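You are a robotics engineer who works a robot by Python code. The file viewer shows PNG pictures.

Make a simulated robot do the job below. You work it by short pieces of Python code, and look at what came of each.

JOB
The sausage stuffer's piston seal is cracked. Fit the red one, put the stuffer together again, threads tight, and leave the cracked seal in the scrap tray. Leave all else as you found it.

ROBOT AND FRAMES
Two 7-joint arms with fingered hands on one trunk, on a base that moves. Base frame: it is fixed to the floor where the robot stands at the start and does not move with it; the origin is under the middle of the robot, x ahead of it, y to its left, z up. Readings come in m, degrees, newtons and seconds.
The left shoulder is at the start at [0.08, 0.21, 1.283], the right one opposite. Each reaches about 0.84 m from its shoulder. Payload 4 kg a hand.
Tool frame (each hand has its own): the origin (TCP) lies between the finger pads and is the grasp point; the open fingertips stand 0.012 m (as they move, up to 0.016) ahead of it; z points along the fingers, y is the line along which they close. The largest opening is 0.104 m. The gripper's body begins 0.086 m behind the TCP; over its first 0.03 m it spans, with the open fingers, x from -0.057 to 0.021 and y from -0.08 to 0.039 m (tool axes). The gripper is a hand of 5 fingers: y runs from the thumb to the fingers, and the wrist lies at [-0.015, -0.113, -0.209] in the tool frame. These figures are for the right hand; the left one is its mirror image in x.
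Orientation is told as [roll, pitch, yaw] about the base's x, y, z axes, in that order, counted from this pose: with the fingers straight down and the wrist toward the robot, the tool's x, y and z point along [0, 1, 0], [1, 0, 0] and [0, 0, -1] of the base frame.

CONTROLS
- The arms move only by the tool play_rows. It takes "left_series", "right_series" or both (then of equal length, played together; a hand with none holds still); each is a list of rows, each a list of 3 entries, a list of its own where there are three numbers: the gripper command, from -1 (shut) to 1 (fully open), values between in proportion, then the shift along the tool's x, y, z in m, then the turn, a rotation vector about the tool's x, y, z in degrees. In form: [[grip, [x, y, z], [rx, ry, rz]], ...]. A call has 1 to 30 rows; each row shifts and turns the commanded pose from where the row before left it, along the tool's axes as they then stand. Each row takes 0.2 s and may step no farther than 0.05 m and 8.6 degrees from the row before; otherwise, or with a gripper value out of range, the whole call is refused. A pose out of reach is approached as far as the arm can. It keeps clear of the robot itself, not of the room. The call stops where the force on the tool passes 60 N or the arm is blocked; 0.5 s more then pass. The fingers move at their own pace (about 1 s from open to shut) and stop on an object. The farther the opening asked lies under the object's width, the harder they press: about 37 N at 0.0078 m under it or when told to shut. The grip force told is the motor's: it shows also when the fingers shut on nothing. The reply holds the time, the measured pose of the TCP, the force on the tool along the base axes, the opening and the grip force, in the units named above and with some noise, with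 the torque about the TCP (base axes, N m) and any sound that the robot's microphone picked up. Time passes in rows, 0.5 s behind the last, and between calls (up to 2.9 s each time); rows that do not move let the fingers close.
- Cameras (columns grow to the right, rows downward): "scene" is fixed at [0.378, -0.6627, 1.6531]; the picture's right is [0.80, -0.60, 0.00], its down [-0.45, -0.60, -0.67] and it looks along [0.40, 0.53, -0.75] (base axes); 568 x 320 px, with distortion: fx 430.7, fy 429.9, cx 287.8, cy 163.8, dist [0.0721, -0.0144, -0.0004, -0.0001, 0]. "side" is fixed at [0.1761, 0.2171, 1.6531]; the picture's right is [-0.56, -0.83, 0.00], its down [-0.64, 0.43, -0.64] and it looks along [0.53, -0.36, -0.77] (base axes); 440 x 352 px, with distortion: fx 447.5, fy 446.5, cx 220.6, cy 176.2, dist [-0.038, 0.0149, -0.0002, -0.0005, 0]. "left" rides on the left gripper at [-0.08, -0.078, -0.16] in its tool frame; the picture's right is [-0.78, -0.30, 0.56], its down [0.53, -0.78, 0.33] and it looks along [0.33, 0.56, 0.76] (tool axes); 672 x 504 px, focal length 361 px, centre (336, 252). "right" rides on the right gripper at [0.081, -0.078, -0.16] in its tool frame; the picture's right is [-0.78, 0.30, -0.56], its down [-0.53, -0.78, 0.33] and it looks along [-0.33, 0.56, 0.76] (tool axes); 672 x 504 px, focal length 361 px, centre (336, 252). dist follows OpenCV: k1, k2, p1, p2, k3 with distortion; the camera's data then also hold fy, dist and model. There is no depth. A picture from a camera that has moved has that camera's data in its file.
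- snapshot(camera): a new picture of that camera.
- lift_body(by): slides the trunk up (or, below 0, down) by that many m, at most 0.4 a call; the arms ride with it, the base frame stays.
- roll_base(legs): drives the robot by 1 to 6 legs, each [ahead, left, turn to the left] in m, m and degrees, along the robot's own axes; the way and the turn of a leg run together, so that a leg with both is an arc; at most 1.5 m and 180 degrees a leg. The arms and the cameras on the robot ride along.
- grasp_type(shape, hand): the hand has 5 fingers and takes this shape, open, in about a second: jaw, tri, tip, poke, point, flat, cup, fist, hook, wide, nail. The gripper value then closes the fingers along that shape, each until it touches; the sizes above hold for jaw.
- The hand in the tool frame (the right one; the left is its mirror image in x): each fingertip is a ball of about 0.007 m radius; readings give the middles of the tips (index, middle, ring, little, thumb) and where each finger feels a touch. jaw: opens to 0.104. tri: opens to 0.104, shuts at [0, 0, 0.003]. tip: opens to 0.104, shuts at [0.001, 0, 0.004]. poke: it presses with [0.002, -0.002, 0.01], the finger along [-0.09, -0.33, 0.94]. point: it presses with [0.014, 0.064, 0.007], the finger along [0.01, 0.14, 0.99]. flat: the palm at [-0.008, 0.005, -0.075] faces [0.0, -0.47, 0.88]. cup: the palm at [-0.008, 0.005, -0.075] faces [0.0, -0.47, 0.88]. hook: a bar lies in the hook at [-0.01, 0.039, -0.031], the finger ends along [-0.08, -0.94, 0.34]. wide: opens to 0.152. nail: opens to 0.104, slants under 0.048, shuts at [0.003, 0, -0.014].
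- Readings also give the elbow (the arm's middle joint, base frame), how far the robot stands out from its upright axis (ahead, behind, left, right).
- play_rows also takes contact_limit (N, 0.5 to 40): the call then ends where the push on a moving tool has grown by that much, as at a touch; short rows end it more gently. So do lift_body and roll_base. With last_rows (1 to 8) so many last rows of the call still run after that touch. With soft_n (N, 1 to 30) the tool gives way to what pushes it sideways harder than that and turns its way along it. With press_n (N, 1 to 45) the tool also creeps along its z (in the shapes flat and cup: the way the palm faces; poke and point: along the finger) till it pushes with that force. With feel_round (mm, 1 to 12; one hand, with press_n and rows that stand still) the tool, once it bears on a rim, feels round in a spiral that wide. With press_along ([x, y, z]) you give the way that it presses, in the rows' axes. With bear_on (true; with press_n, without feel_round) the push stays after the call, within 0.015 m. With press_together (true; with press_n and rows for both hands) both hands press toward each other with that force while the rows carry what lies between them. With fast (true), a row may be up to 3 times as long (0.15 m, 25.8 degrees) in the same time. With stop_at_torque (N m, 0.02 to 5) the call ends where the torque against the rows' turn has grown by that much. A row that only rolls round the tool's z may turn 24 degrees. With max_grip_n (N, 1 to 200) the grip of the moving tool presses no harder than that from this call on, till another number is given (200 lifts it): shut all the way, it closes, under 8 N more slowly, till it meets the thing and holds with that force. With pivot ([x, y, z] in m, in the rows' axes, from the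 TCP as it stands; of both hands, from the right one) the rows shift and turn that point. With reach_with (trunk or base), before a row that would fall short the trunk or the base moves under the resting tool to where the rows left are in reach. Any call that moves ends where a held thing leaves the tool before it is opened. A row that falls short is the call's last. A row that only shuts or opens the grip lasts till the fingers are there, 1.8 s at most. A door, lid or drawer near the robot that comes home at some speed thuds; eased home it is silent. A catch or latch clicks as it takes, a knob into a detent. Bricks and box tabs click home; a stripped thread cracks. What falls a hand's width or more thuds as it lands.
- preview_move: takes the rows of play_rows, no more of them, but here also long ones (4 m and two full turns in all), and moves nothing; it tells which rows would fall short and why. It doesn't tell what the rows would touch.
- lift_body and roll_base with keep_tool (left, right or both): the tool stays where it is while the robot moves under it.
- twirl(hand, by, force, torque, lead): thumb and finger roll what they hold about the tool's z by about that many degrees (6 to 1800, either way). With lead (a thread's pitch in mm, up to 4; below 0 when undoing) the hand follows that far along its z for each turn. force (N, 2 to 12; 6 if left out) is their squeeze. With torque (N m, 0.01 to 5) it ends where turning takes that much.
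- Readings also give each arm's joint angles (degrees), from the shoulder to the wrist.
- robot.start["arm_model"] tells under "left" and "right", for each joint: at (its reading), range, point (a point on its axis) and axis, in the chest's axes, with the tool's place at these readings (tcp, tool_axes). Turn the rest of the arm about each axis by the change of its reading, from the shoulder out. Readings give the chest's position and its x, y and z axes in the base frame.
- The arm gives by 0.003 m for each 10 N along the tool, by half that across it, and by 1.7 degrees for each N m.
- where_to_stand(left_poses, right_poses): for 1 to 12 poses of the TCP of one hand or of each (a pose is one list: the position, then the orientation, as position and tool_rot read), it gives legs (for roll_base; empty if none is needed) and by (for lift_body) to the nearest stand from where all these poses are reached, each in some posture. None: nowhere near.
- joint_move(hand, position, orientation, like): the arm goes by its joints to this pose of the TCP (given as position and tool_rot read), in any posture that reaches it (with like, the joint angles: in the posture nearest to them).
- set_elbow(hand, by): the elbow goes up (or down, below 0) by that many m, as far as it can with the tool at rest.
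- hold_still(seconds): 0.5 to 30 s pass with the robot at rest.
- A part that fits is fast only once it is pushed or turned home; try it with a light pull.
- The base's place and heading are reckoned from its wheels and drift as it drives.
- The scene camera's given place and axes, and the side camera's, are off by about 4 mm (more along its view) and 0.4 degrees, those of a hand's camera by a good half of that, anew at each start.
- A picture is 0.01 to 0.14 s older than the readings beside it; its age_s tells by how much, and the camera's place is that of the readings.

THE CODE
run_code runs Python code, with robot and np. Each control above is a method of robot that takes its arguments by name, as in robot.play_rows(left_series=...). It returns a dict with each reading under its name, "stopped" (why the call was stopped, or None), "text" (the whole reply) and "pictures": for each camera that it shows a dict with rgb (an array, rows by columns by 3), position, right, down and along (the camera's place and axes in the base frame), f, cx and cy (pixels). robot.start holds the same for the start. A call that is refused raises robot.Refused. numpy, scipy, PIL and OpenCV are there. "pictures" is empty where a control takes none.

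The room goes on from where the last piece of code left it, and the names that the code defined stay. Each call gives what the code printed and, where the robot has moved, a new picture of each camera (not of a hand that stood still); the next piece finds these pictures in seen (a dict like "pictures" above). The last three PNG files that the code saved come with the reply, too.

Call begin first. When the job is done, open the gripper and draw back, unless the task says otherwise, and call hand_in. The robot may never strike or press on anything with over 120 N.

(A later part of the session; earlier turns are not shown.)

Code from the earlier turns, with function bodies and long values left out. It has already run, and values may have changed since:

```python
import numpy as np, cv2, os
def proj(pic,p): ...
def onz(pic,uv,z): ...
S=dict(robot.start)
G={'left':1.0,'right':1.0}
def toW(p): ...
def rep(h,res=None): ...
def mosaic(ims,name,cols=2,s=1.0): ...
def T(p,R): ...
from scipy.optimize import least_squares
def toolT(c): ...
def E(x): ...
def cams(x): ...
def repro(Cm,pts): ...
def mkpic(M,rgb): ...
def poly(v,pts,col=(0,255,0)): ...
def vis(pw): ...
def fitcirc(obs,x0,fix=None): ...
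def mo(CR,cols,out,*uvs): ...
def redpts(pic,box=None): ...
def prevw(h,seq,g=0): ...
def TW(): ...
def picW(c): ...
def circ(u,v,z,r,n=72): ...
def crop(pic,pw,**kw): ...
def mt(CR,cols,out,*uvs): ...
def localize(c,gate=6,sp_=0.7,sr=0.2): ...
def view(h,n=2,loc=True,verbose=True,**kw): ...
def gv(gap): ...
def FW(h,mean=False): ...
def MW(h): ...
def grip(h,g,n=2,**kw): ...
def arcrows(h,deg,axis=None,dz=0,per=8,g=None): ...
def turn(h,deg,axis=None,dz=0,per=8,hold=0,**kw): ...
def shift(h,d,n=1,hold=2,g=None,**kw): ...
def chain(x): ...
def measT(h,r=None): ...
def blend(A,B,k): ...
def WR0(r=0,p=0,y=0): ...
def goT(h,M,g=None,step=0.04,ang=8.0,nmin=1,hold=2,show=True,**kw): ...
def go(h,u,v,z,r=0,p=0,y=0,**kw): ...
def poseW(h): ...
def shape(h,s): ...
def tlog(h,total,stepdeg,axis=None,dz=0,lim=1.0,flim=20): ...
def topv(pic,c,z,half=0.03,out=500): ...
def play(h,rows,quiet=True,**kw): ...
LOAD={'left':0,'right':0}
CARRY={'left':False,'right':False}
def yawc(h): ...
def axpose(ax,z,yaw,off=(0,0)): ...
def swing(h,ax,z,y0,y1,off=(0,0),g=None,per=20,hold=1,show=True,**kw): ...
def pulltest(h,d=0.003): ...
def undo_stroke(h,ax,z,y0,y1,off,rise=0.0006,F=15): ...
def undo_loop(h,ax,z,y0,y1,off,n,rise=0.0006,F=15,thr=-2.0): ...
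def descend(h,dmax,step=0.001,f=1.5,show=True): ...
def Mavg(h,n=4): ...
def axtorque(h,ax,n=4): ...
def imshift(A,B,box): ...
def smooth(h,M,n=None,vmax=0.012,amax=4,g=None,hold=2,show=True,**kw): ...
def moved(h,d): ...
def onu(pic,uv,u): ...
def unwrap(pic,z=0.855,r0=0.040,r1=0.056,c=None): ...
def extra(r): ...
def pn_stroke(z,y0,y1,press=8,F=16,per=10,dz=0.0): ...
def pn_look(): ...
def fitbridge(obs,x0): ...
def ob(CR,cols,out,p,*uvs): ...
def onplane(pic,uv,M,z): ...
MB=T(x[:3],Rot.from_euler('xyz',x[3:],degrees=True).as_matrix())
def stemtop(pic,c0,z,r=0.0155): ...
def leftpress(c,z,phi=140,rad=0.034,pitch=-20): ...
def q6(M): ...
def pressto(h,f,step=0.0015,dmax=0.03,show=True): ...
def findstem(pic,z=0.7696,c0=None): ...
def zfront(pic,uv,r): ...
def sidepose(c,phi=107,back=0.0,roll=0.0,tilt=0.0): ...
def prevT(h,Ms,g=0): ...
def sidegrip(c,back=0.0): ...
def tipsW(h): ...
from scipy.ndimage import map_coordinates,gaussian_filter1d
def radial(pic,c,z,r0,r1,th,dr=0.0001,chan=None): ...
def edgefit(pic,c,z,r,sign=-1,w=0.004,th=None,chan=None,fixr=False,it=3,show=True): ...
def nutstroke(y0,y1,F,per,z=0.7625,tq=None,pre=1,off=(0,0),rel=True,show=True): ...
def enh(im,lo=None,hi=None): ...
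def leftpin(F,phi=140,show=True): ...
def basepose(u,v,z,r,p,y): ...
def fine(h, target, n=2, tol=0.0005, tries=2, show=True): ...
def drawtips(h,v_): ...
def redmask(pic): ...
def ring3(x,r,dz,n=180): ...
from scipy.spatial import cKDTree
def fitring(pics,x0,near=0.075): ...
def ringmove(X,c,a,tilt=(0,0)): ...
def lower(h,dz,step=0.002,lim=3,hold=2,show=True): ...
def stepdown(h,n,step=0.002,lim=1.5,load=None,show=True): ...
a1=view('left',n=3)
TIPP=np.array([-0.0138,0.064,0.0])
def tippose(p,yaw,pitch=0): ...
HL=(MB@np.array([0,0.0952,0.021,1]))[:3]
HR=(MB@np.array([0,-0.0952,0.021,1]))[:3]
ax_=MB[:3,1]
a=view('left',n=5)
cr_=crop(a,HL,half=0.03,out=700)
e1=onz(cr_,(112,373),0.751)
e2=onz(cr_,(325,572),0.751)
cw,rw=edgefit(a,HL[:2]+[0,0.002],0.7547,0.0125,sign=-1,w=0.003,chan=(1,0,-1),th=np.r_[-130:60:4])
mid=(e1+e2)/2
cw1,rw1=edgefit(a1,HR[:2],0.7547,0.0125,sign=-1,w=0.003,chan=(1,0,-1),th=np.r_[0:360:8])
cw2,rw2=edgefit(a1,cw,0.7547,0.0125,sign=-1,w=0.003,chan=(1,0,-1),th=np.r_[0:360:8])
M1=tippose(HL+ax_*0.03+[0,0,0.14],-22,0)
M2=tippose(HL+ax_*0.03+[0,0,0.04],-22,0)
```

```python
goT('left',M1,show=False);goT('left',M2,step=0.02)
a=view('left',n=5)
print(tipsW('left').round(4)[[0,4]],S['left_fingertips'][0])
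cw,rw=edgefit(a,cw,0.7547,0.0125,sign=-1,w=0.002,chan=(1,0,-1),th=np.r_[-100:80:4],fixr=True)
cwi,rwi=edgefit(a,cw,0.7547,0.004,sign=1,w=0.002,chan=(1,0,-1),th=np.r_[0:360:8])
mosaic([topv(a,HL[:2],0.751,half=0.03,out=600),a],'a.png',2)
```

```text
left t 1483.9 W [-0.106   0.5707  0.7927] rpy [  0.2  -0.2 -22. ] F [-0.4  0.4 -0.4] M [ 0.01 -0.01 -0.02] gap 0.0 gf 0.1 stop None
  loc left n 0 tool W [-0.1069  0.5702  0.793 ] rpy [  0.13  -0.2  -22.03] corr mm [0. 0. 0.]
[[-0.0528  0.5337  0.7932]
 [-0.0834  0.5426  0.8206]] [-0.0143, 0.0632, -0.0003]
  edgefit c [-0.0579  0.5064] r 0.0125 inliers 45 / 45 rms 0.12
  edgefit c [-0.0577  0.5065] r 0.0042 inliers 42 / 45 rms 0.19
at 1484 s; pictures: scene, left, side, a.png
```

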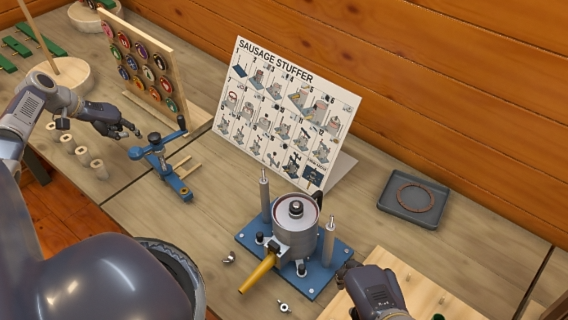

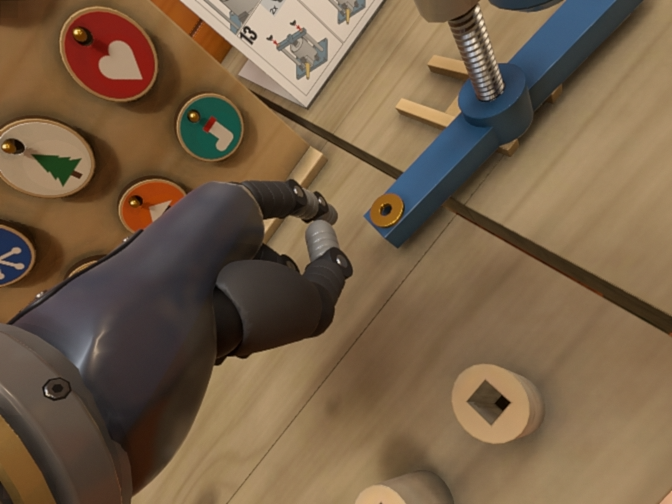

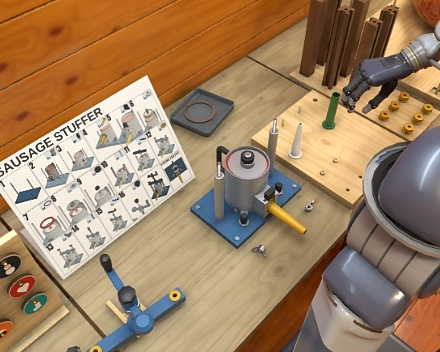

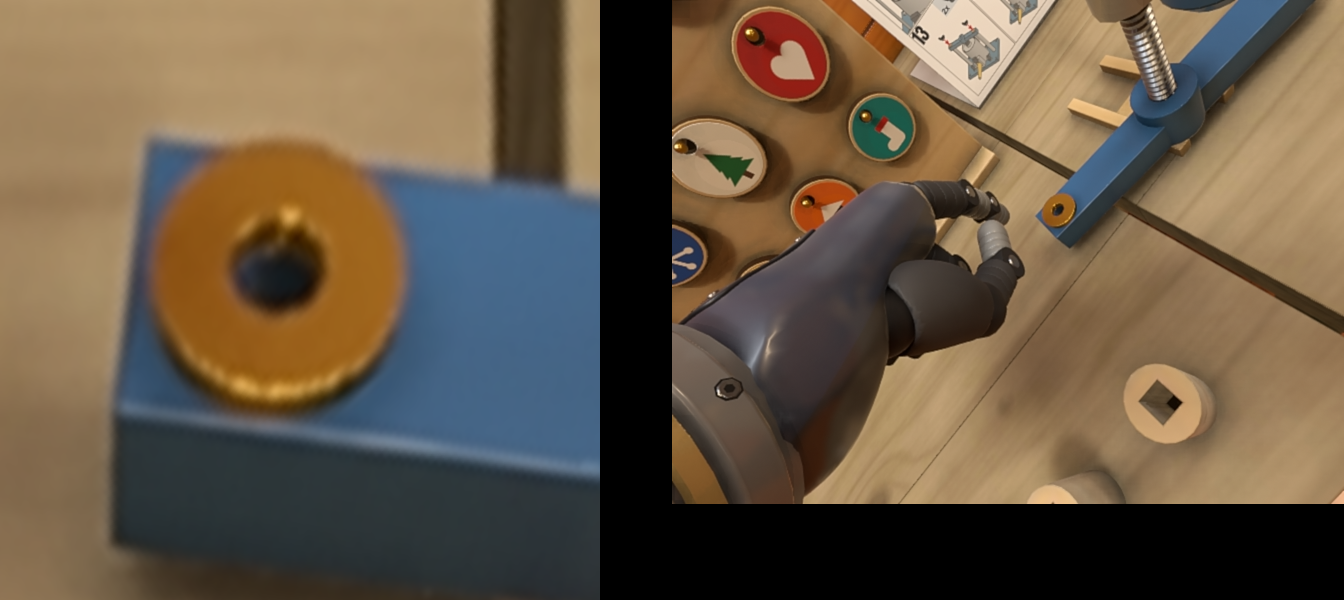

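```python
def washer_off(a,cw0):
    # end-edge and side-edge of the bridge top, washer bore centre, all from the same picture
    cwi,_=edgefit(a,cw0,0.7547,0.0042,sign=1,w=0.0025,chan=(1,0,-1),th=np.r_[0:360:8],fixr=True,show=False)
    ex_,ey_=MB[:2,0],MB[:2,1];g=a['rgb'].astype(float)@[-1,0,1.]
    def prof(P):
        uv=proj(a,np.c_[P,np.full(len(P),0.751)]);return map_coordinates(g,[uv[:,1],uv[:,0]],order=1)
    s=np.arange(0.008,0.026,0.0001)
    I=np.mean([prof(cwi+x*ex_+s[:,None]*ey_) for x in (-0.0115,-0.0105,-0.0095)],0);e=s[np.argmin(gaussian_filter1d(I,4,order=1)[25:-5])+25]
    I=np.mean([prof(cwi+y*ey_+s[:,None]*ex_) for y in (-0.016,-0.02,-0.024)],0);w=s[np.argmin(gaussian_filter1d(I,4,order=1)[5:-5])+5]
    return cwi,round(e*1000,1),round(w*1000,1)
print(washer_off(a,cw))
cw=np.array([-0.0578,0.5064])
P0=np.r_[cw+ax_[:2]*(0.0125+0.0055+0.004),0.7595]
goT('left',tippose(P0+[0,0,0.008],-22,0),step=0.008,show=False)
goT('left',tippose(P0,-22,0),step=0.003,hold=3)
a=view('left',n=3,loc=False);M=a['tool'];print('tip',(M[:3,3]+M[:3,:3]@TIPP).round(4),S['left_fingertips'][0],washer_off(a,cw))
tp=M[:3,3]+M[:3,:3]@TIPP
mosaic([crop(a,np.r_[cw,0.754],half=0.03,out=600,draw=[circ(*tp,0.007,n=24)]),topv(a,HL[:2],0.751,half=0.03,out=600)],'a.png',2)
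```

```text
(array([-0.0577,  0.5065]), np.float64(14.5), np.float64(14.6))
left t 1486.4 W [-0.1095  0.5649  0.7597] rpy [  0.3  -0.2 -22. ] F [ 0.7 -0.5 -1. ] M [ 0.01 -0.01  0.02] gap 0.0 gf 0.1 stop None
tip [-0.055   0.5279  0.7604] [-0.0143, 0.0632, -0.0003] (array([-0.0579,  0.5059]), np.float64(14.5), np.float64(14.5))
at 1486 s; pictures: scene, left, side, a.png
```

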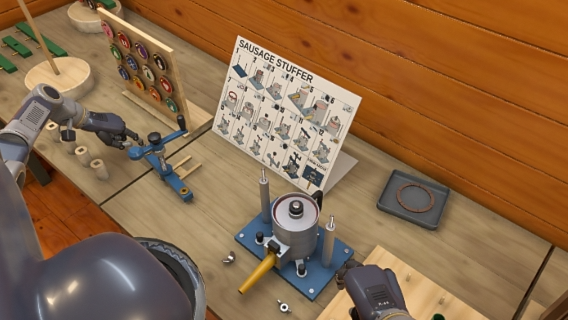

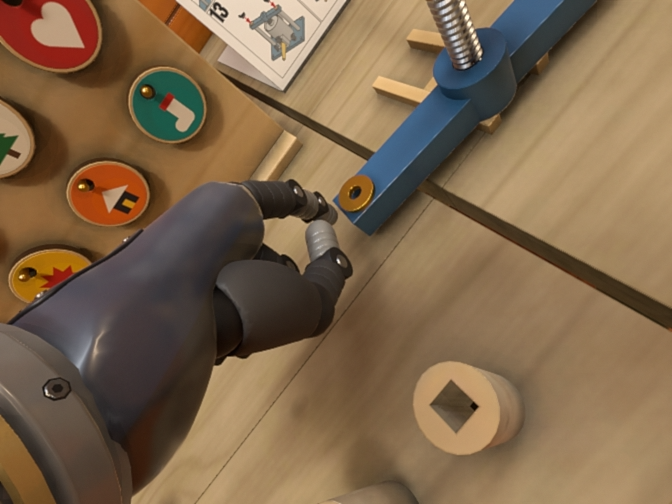

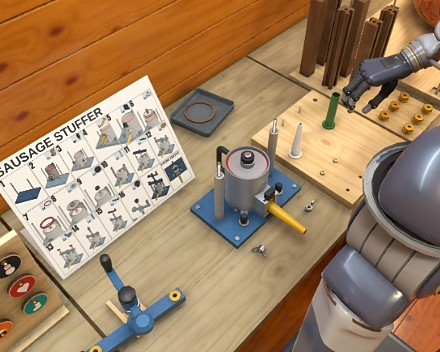

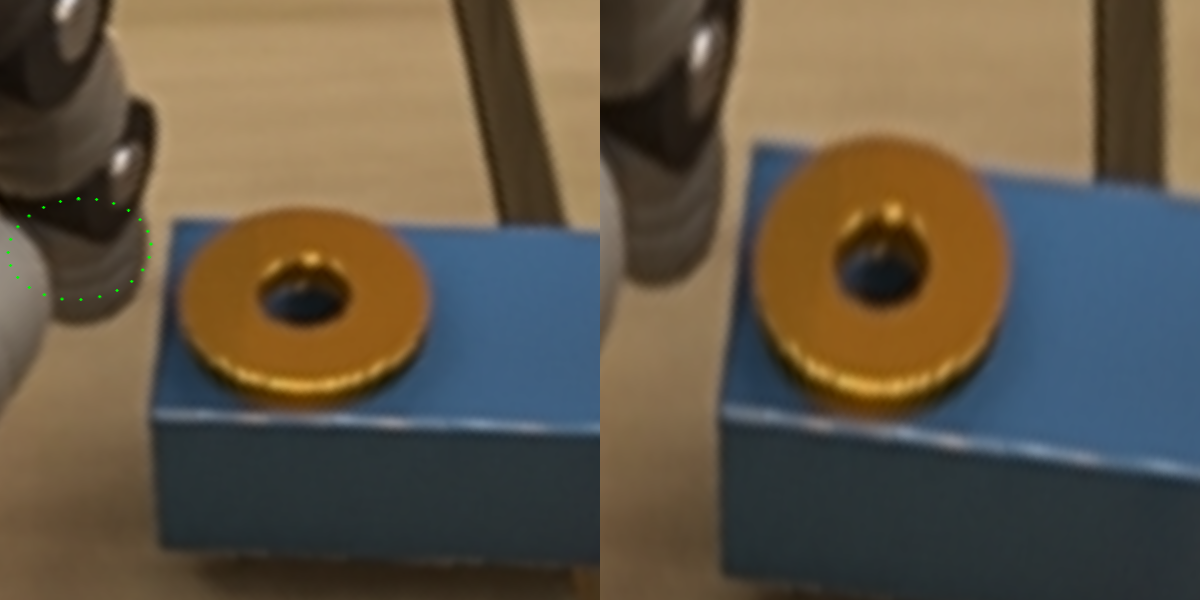

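```python
shift('left',[-0.002,0,-0.0012],hold=1)
p,R=poseW('left');dvec=-ax_+0.25*MB[:3,0];dvec[2]=0
for k in range(12):
    st=0.0015 if k<2 else 0.0007
    play('left',[[G['left'],[float(x) for x in R.T@(dvec*st)],[0,0,0]]]+[[G['left'],[0,0,0],[0,0,0]]]*2)
    a=view('left',n=2,loc=False);M=a['tool'];cwi,e,w=washer_off(a,cw);print((M[:3,3]+M[:3,:3]@TIPP).round(4),cwi.round(4),e,w,FW('left',True).round(1))
    cw=cwi
    if e>=16.2 or np.abs(FW('left',True)).max()>1.3: break
shift('left',ax_*0.008+[0,0,0.0],hold=0)
shift('left',ax_*0.01+[0,0,0.03],n=2,hold=2)
a=view('left',n=4,loc=False);print(washer_off(a,cw))
mosaic([topv(a,HL[:2],0.751,half=0.03,out=600)],'a.png',1)
```

```text
left t 1486.9 W [-0.1109  0.5643  0.7585] rpy [  0.2  -0.2 -22. ] F [0.6 0.6 0.5] M [ 0.04 -0.02  0.  ] gap 0.0 gf 0.0 stop None
[-0.0574  0.5266  0.7574] [-0.06    0.5064] 14.4 14.4 [0.2 0.1 0.3]
[-0.0563  0.5243  0.7583] [-0.0583  0.5057] 14.7 14.4 [ 0.4 -0.4  0.1]
[-0.0562  0.5244  0.7585] [-0.0583  0.5057] 14.8 14.3 [ 0.2  0.6 -0.3]
[-0.057   0.525   0.7585] [-0.0592  0.5071] 14.7 14.3 [ 0.3 -0.2  0.4]
[-0.0568  0.5226  0.7587] [-0.0589  0.5048] 15.6 14.5 [ 0.3 -0.   0.1]
[-0.0568  0.5226  0.7587] [-0.0589  0.5047] 15.7 14.5 [-0.3 -0.2 -0.2]
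[-0.0562  0.5219  0.7589] [-0.0584  0.5042] 16.4 14.6 [ 0.1  0.2 -0. ]
left t 1492.5 W [-0.1095  0.5662  0.7588] rpy [  0.2  -0.2 -22. ] F [ 0.9  0.1 -0.1] M [-0.03  0.03 -0.03] gap 0.0 gf 0.1 stop None
left t 1493.4 W [-0.1077  0.5769  0.7875] rpy [  0.3  -0.2 -22. ] F [ 0.2 -0.8 -0.5] M [-0.02 -0.01  0.03] gap 0.0 gf 0.1 stop None
(array([-0.0593,  0.5038]), np.float64(16.6), np.float64(14.6))
at 1493 s; pictures: scene, left, side, a.png
```

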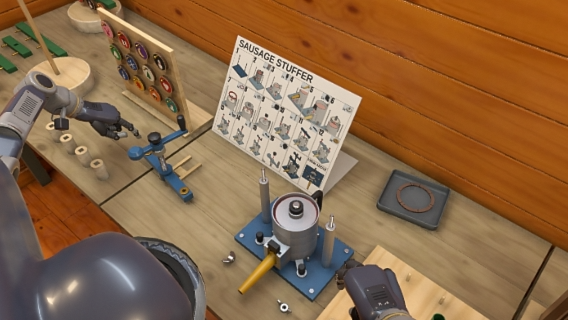

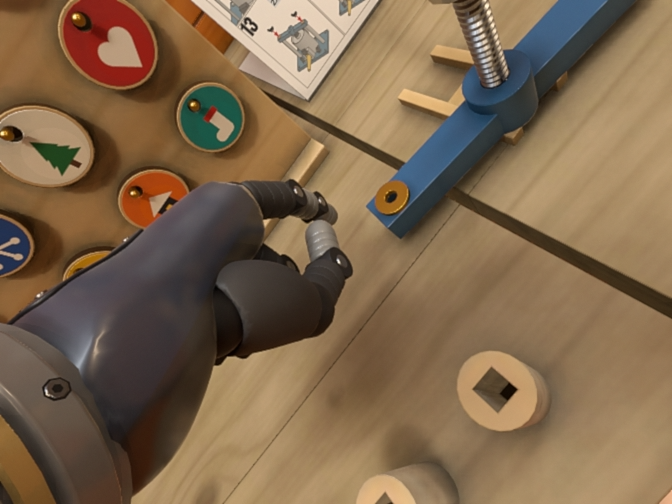

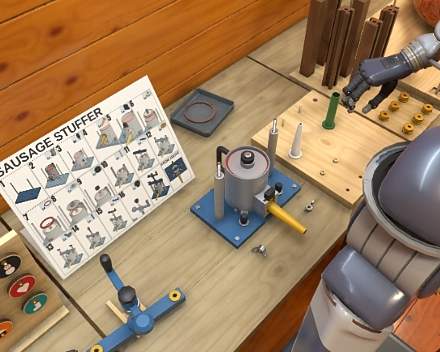

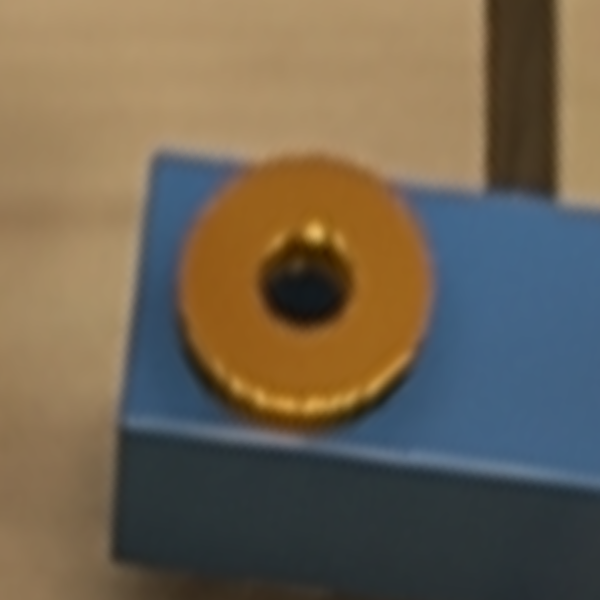

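```python
prevw('left',[(-0.12,0.57,0.97,0,0,-22),(-0.075,0.41,0.97,0,0,7),(-0.072,0.41,0.88,0,0,7)])
smooth('left',T([-0.12,0.57,0.97],WR0(0,0,-22)),vmax=0.035,show=False)
shape('left','tip')
go('left',-0.075,0.41,0.97,0,0,7,g=gv(0.046),show=False)
go('left',-0.072,0.41,0.925,0,0,7,step=0.015)
print(S['left_fingertips'],S['left_joint angles'],toW(np.array(S['left_elbow'])))
a=view('left',n=5)
KN=np.array([-0.072,0.410])
mosaic([enh(topv(a,KN,0.8835,half=0.025,out=700),0,120),crop(a,(*KN,0.87),half=0.05,out=700)],'a.png',2)
```

```text
[1, 2, 3] every row is in reach
left fingertips at the last pose, as now bent (base frame): [[0.63, 0.177, 0.881], [0.557, 0.177, 0.938], [0.55, 0.191, 0.944], [0.545, 0.202, 0.948], [0.602, 0.163, 0.908]]
left t 1500.4 W [-0.0716  0.4104  0.9256] rpy [0.1 0.3 7.1] F [-0.4 -0.5  0. ] M [-0.    0.03  0.02] gap 0.0442 gf 0.0 stop None
[[-0.0001, 0.0301, 0.004], [0.0087, -0.0045, -0.0476], [0.0236, -0.0077, -0.0543], [0.0353, -0.0078, -0.0621], [0.0003, -0.0315, 0.0033]] [83.5, 14.0, -53.9, 107.9, 23.1, -80.4, -16.1] [-0.4235  0.3046  0.9868]
  loc left n 46 tool W [-0.0717  0.4099  0.9253] rpy [-0.02  0.29  7.12] corr mm [ 0.1 -0.5 -0.3]
at 1500 s; pictures: scene, left, side, a.png
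```

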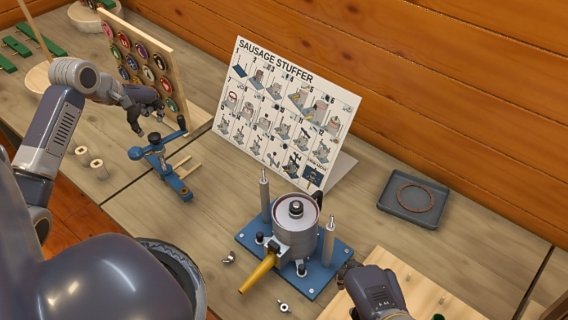

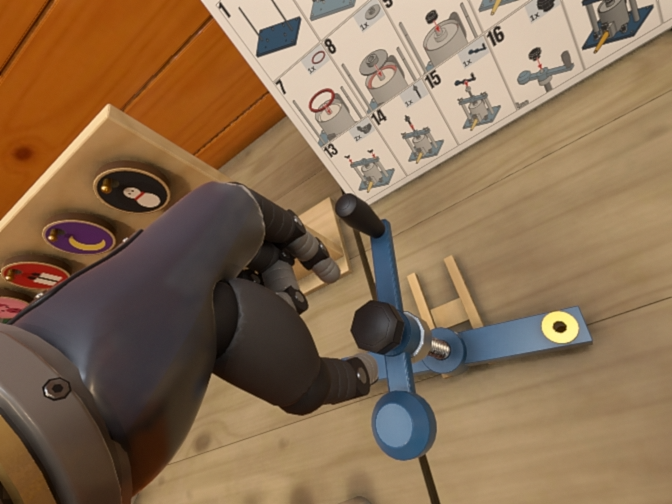

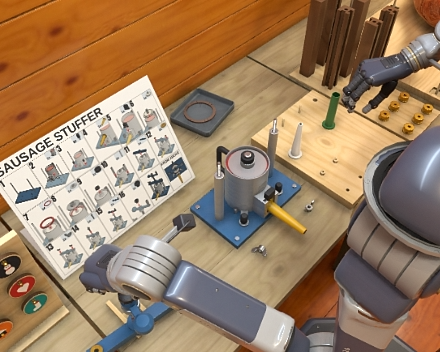

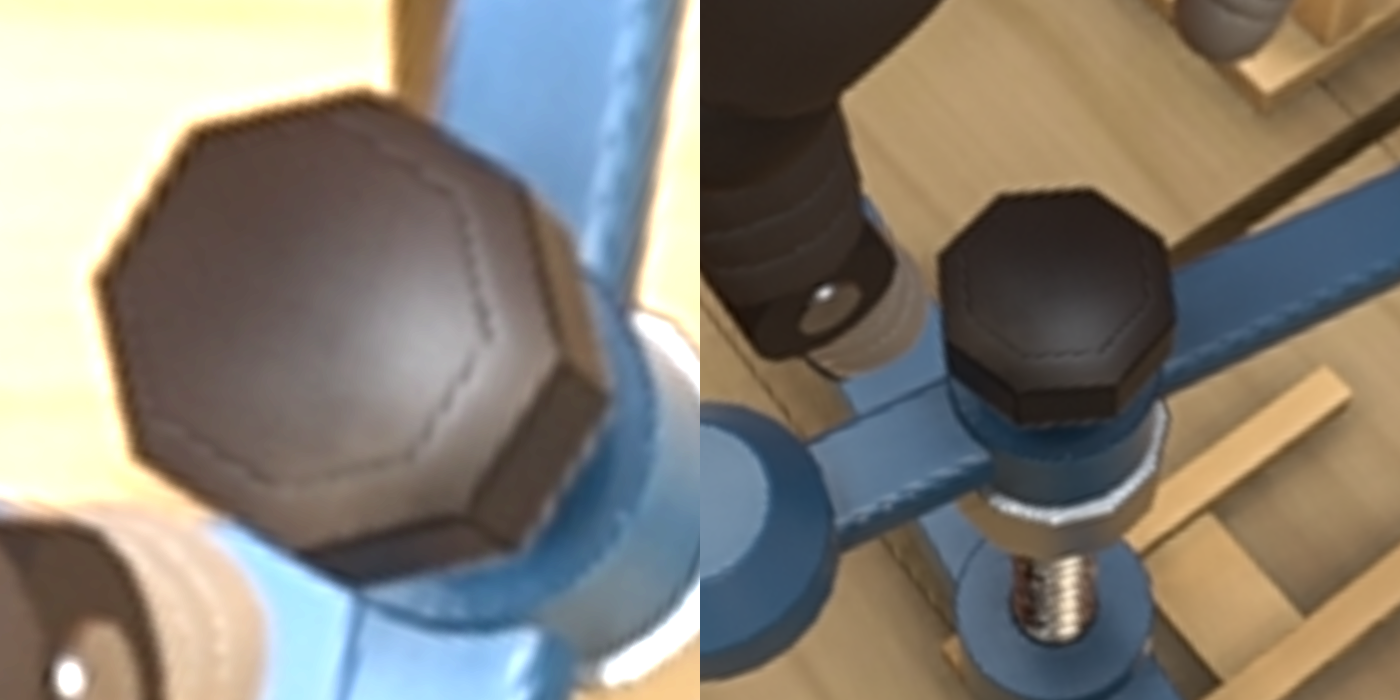

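```python
aK1=a
go('left',-0.10,0.43,0.92,0,-15,-45,step=0.02)
aK2=view('left',n=5)
CR=[crop(x,(*KN,0.878),half=0.028,out=700) for x in (aK1,aK2)]
mosaic([enh(x['rgb'],0,120) for x in CR],'a.png',2)
```

```text
left t 1502.6 W [-0.0987  0.4312  0.9199] rpy [ -0.4 -15.  -44.8] F [-0.   0.3  0. ] M [0.01 0.03 0.01] gap 0.0442 gf 0.0 stop None
  loc left n 181 tool W [-0.099   0.4305  0.9194] rpy [ -0.41 -15.15 -44.82] corr mm [ 0.2 -0.1 -0.4]
at 1503 s; pictures: scene, left, side, a.png
```

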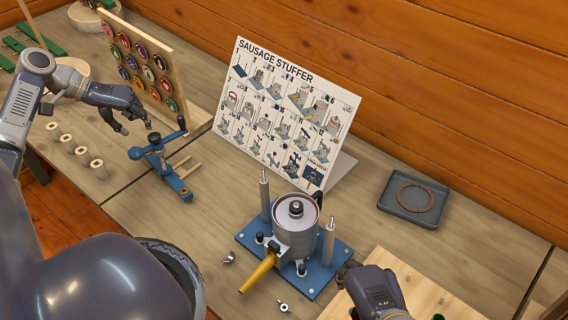

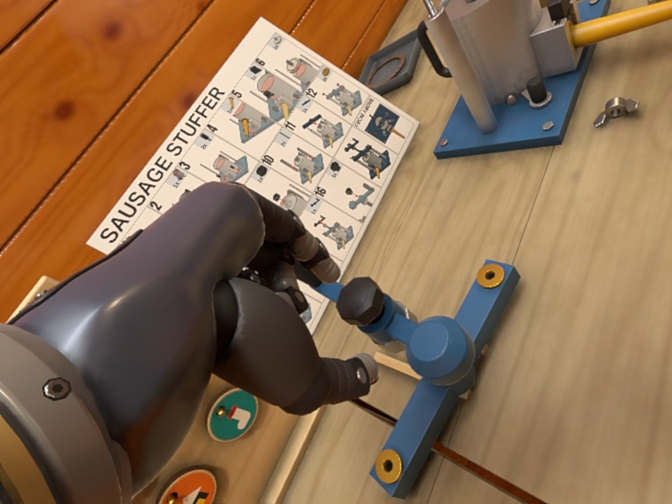

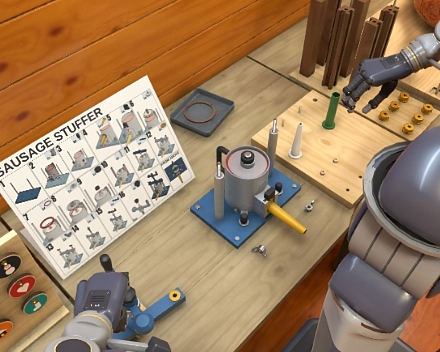

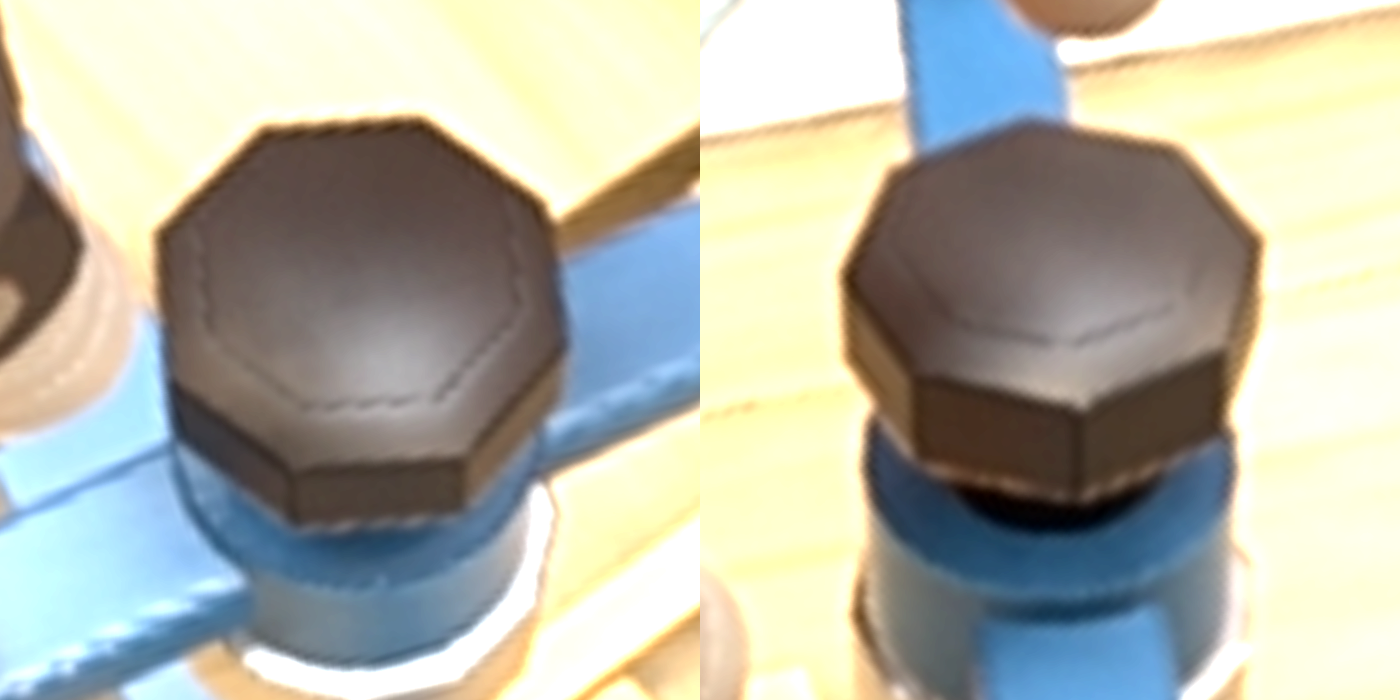

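```python
U1=np.array([(262,125),(425,117),(548,208),(567,348),(467,457),(291,472),(172,378),(157,237)],float)
U2=np.array([(1028,120),(1178,150),(1262,240),(1227,350),(1081,408),(917,377),(843,277),(890,168)],float)-[700,0]
def octp(x,dz=0):
    t=np.radians(x[3]+22.5+45*np.arange(8));return np.stack([x[0]+x[4]*np.cos(t),x[1]+x[4]*np.sin(t),x[2]+dz+0*t],1)
def f(x):
    o=[]
    for c_,U in zip(CR,(U1,U2)):
        P=proj(c_,octp(x));j=cKDTree(P).query(U)[1];o.append((P[j]-U).ravel())
    return np.concatenate(o)
q=least_squares(f,[-0.0705,0.4105,0.8835,12.3,0.017],x_scale=[1e-3,1e-3,1e-3,1,1e-3]);print(q.x.round(4),np.abs(q.fun).max().round(1));KX=q.x
for dz in (-0.008,-0.009,-0.010,-0.011): print(dz,proj(CR[1],octp(KX,dz))[3:5].round())
for x in (aK2,):
    for H in (HL,HR): edgefit(x,H[:2],0.7547,0.0125,sign=-1,w=0.003,chan=(1,0,-1),th=np.r_[0:360:8])
edgefit(aK1,HR[:2],0.7547,0.0125,sign=-1,w=0.003,chan=(1,0,-1),th=np.r_[0:360:8]);
```

```text
[-0.0713  0.4096  0.8874 13.0805  0.0165] 5.8
-0.008 [[378. 482.]
 [520. 423.]]
-0.009 [[378. 491.]
 [520. 432.]]
-0.01 [[378. 500.]
 [519. 441.]]
-0.011 [[378. 508.]
 [519. 450.]]
  edgefit c [-0.0599  0.5037] r 0.0126 inliers 45 / 45 rms 0.19
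  edgefit c [-0.0836  0.316 ] r 0.0126 inliers 45 / 45 rms 0.2
  edgefit c [-0.0836  0.3161] r 0.0126 inliers 45 / 45 rms 0.07
at 1503 s; pictures: none, as the robot has not moved
```

```python
YK=13.0
go('left',-0.085,0.415,0.925,0,0,-10,show=False)
go('left',KX[0],KX[1],0.915,0,0,YK,show=False)
go('left',KX[0],KX[1],0.8825,0,0,YK,step=0.008,show=False)
a=fine('left',[KX[0],KX[1],0.882],tol=0.0004,tries=3)
prevw('left',[(KX[0],KX[1],1.11,0,0,YK),(-0.05,0.2,1.11,0,0,17),(0,0,1.11,0,0,20.3),(0,0,1.05,0,0,20.3)])
print(S['left_fingertips'])
mosaic([enh(crop(a,(*KX[:2],0.878),half=0.04,out=700,draw=drawtips('left',a)[::2])['rgb'],0,180)],'a.png',1)
```

```text
fine err mm [0.2 0.7 0. ] rpy [-0.29  0.19 13.01]
  fine err mm [ 0.7  0.5 -0.5] rpy [-0.23  0.13 13.15]
  fine err mm [-0.9 -0.2  0.2] rpy [-0.32  0.15 13.06]
  fine err mm [ 0.3 -0.  -0.4] rpy [-0.28  0.23 13.09]
[1, 2, 3, 4] every row is in reach
left fingertips at the last pose, as now bent (base frame): [[0.748, -0.2, 1.046], [0.714, -0.21, 1.097], [0.704, -0.199, 1.105], [0.696, -0.19, 1.112], [0.696, -0.232, 1.047]]
[[-0.0001, 0.0301, 0.004], [0.0087, -0.0045, -0.0476], [0.0236, -0.0077, -0.0543], [0.0353, -0.0078, -0.0621], [0.0003, -0.0315, 0.0033]]
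at 1509 s; pictures: scene, left, side, a.png
```

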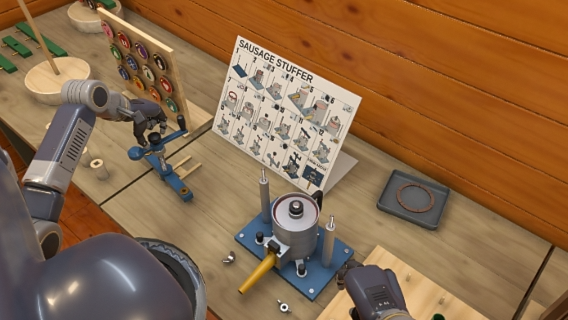

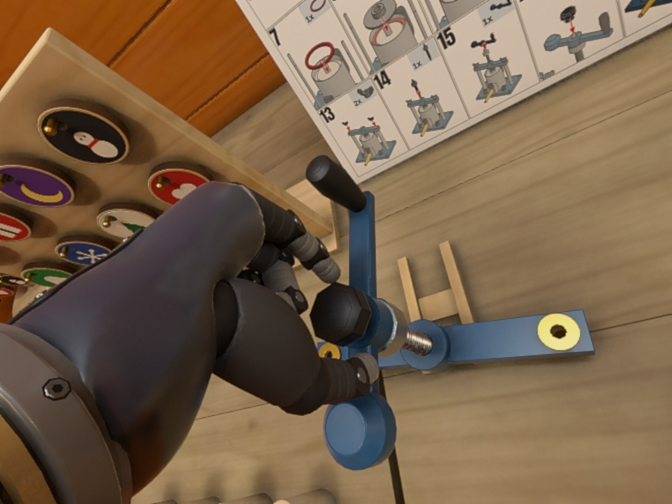

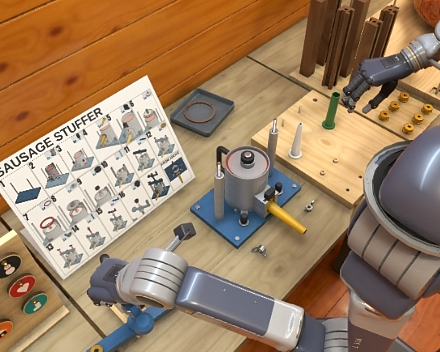

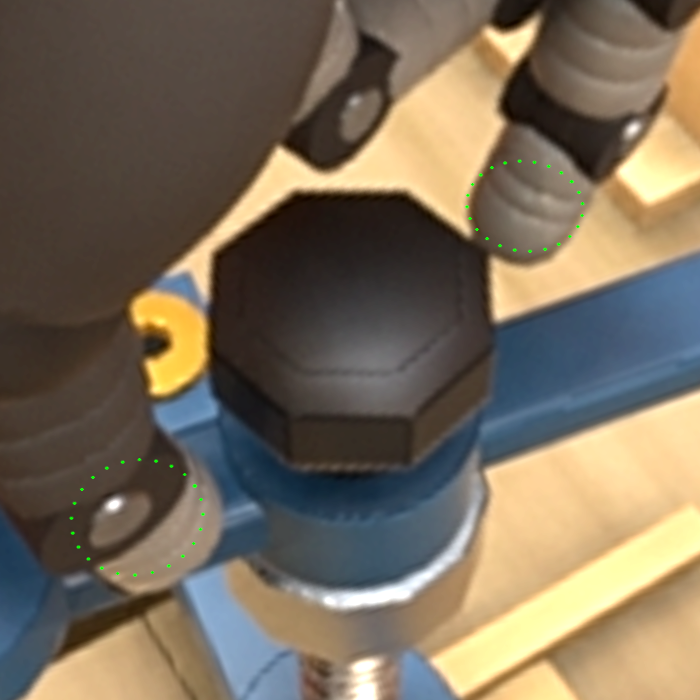

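```python
prevw('right',[(-0.14,-0.18,0.99,0,-28,22)])
go('right',-0.14,-0.18,0.99,0,-28,22,step=0.02)
b=view('right',n=4)
NR=np.array([-0.0004,-0.0948]);NL=np.array([-0.001,0.0955])
mosaic([b,crop(b,(*NL,0.93),half=0.03,out=504,draw=[circ(*NL,0.939,0.003),circ(*NL,0.90,0.009)]),crop(b,(*NR,0.93),half=0.03,out=504,draw=[circ(*NR,0.939,0.003),circ(*NR,0.90,0.009)])],'a.png',3)
```

```text
[1] every row is in reach
right fingertips at the last pose, as now bent (base frame): [[0.635, -0.404, 0.998], [0.644, -0.417, 0.998], [0.61, -0.461, 1.036], [0.612, -0.472, 1.042], [0.607, -0.433, 0.978]]
   (rebased by [-15.3  -4.7   4.1   2.5   4.   -9.2] )
right t 1510.2 W [-0.1364 -0.195   0.9842] rpy [ -0.6 -25.4  32.3] F [-0.8  0.1 -1.5] M [-0.04 -0.    0.  ] gap 0.0288 gf 0.0 stop None
   >> right hand out of reach, approached as far as the arm can: row 4 (row 4: joint 1, 5 at its end (1 is at the shoulder); short by 0.005 m and 4.0 degrees)
  loc right n 151 tool W [-0.1348 -0.1951  0.9846] rpy [ -0.71 -25.55  32.32] corr mm [ 0.5 -0.4  0.1]
at 1510 s; pictures: scene, right, side
```

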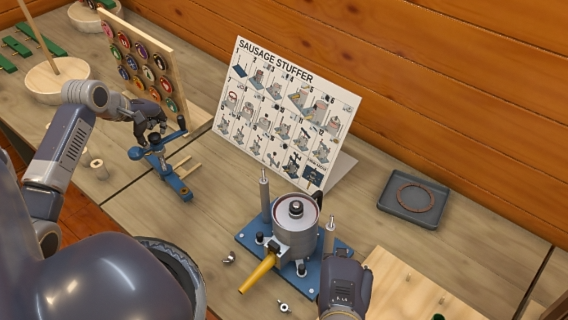

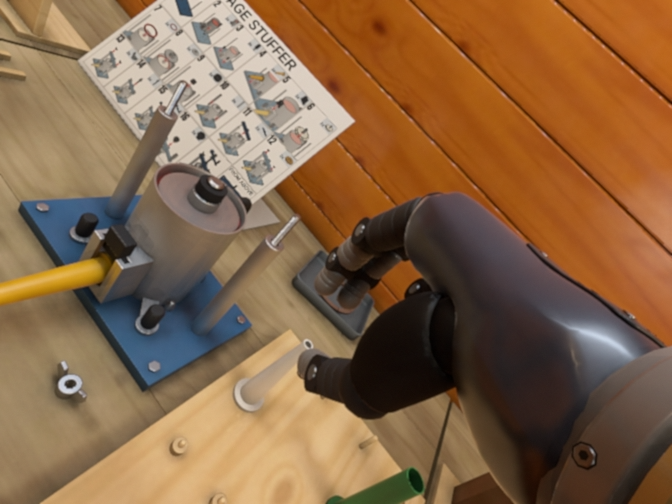

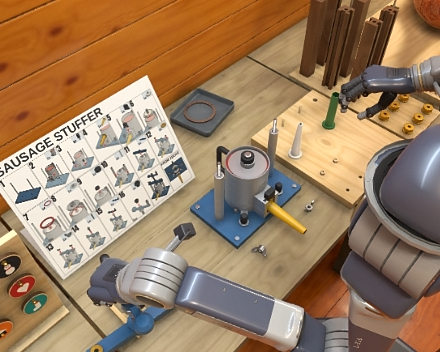

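View /workdir/runs/start0/a.png

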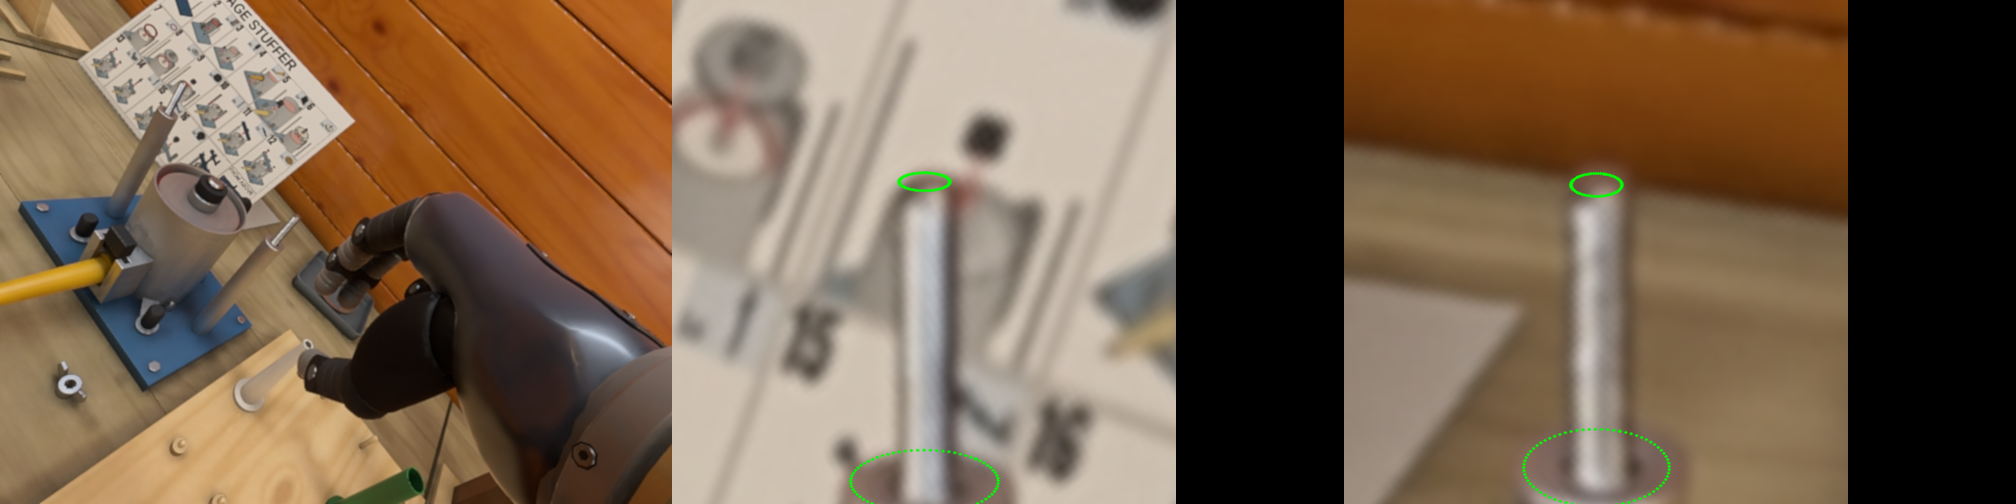

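```python
play('left',[[-1,[0,0,0],[0,0,0]]]*4,max_grip_n=6)
r=play('left',[[-1,[0,0,0],[0,0,0]]]*2,max_grip_n=25);rep('left',r);print(S['left_touch'],S['left_fingertips'][0],S['left_fingertips'][4])
g0=view('left',n=2)
LOAD['left']=8.7;CARRY['left']=True
p,R=poseW('left');up=[float(x) for x in R.T@np.array([0,0,0.001])]
r=play('left',[[-1,up,[0,0,0]]]*14+[[-1,[0,0,0],[0,0,0]]]*4);rep('left',r);print(FW('left',True).round(2),S['left_touch'])
g1=view('left',n=2)
mosaic([g0,g1],'a.png',2)
```

```text
left t 1513.5 W [-0.0706  0.411   0.8817] rpy [-0.1  0.1 13.1] F [-0.7  0.5 -1. ] M [ 0.03 -0.04  0.03] gap 0.0276 gf 13.7 stop None
[[-0.0032, 0.017, 0.0036], None, None, None, [0.001, -0.0167, 0.0027]] [-0.0044, 0.0208, 0.0036] [-0.0003, -0.0206, 0.0029]
  loc left n 21 tool W [-0.0716  0.4102  0.8827] rpy [-0.26  0.19 13.18] corr mm [-0.1 -0.3  0. ]
left t 1517.2 W [-0.0703  0.4124  0.8966] rpy [-0.2  0.1 13. ] F [-0.3 -0.3 -9.3] M [0.   0.06 0.  ] gap 0.0239 gf 25.0 stop None
[ 0.19 -0.01 -8.74] [[0.0011, 0.017, 0.0043], None, None, None, [-0.0001, -0.0165, 0.0028]]
  loc left n 24 tool W [-0.0705  0.4108  0.8967] rpy [-0.34  0.2  13.05] corr mm [-0.  -0.2 -0.2]
at 1517 s; pictures: scene, left, side, a.png
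```

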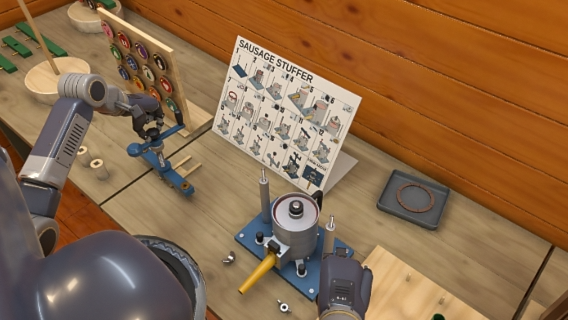

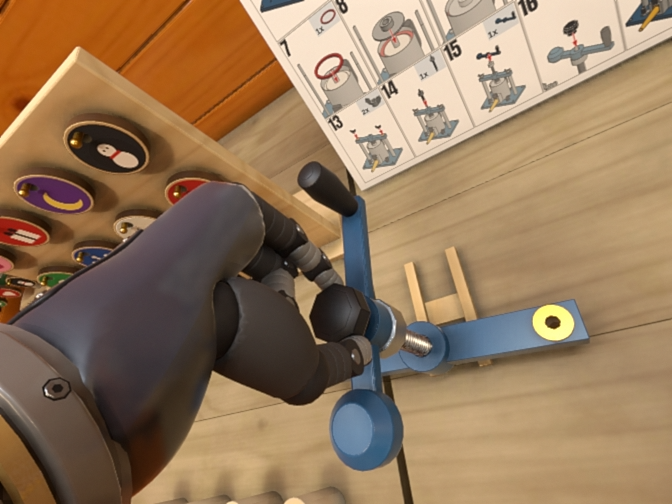

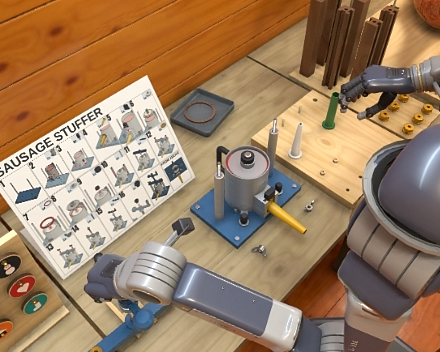

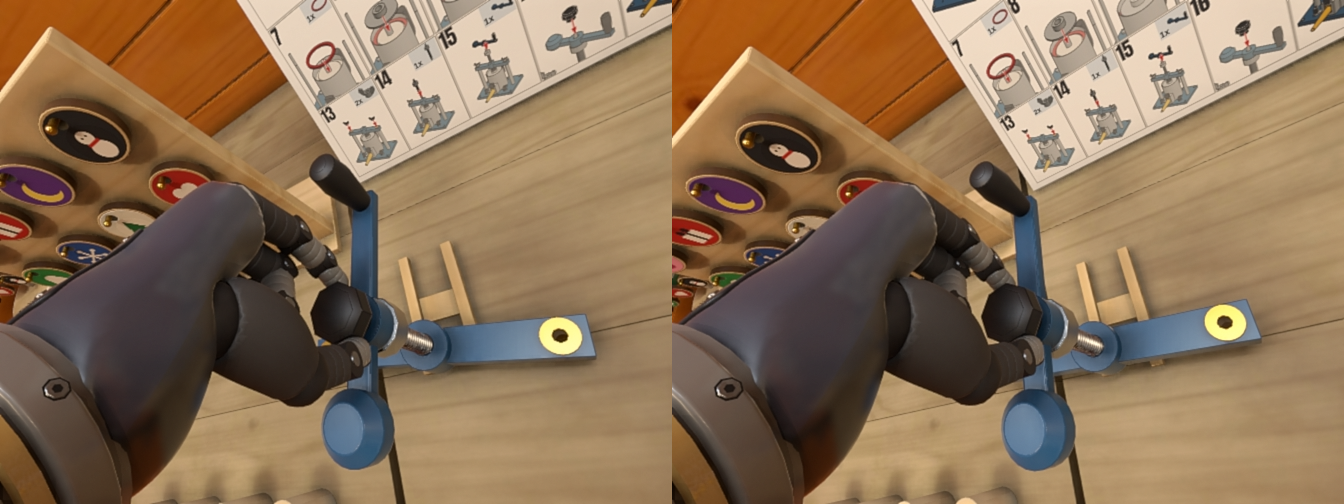

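```python
smooth('left',T([-0.071,0.411,1.118],WR0(0,0,13)),vmax=0.018,show=False)
smooth('left',T([-0.035,0.2,1.118],WR0(0,0,14.5)),vmax=0.016,show=False)
smooth('left',T([0.0,0.0,1.118],WR0(0,0,16)),vmax=0.016,hold=4)
a=view('left',n=3);b=view('right',n=3)
def bridgedraw(M):
    out=[]
    for z in (0,0.021):
        P=np.array([[-0.0134,-0.1118,z],[0.0134,-0.1118,z],[0.0134,0.1118,z],[-0.0134,0.1118,z],[-0.0134,-0.1118,z]])
        P=np.concatenate([np.linspace(P[i],P[i+1],25) for i in range(4)]);out.append(P@M[:3,:3].T+M[:3,3])
    for s in (-1,1): out.append(circ(0,s*0.0952,0.0247,0.0125,n=30)@M[:3,:3].T+M[:3,3])
    return out
Mg=T([0,0,a['tool'][2,3]-0.1525],np.eye(3))
CR=[crop(v_,(0,s*0.1,0.975),half=0.03,out=500) for v_ in (a,b) for s in (1,-1)]
mosaic([crop(v_,(0,s*0.1,0.975),half=0.03,out=500,draw=bridgedraw(Mg)) for v_ in (a,b) for s in (1,-1)],'a.png',2)
```

```text
left t 1533.1 W [ 0.0001 -0.0006  1.1187] rpy [ 0.2  0.  15.9] F [ 0.5 -0.3 -7.3] M [ 0.01 -0.01  0.03] gap 0.0247 gf 25.4 stop None
  loc left n 28 tool W [-0.0002 -0.0006  1.1186] rpy [ 0.03  0.11 15.85] corr mm [ 0.3  0.  -0.2]
  loc right n 62 tool W [-0.1343 -0.1956  0.9849] rpy [ -0.68 -25.5   32.36] corr mm [-0.3 -0.5  0. ]
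at 1534 s; pictures: scene, left, side, a.png
```

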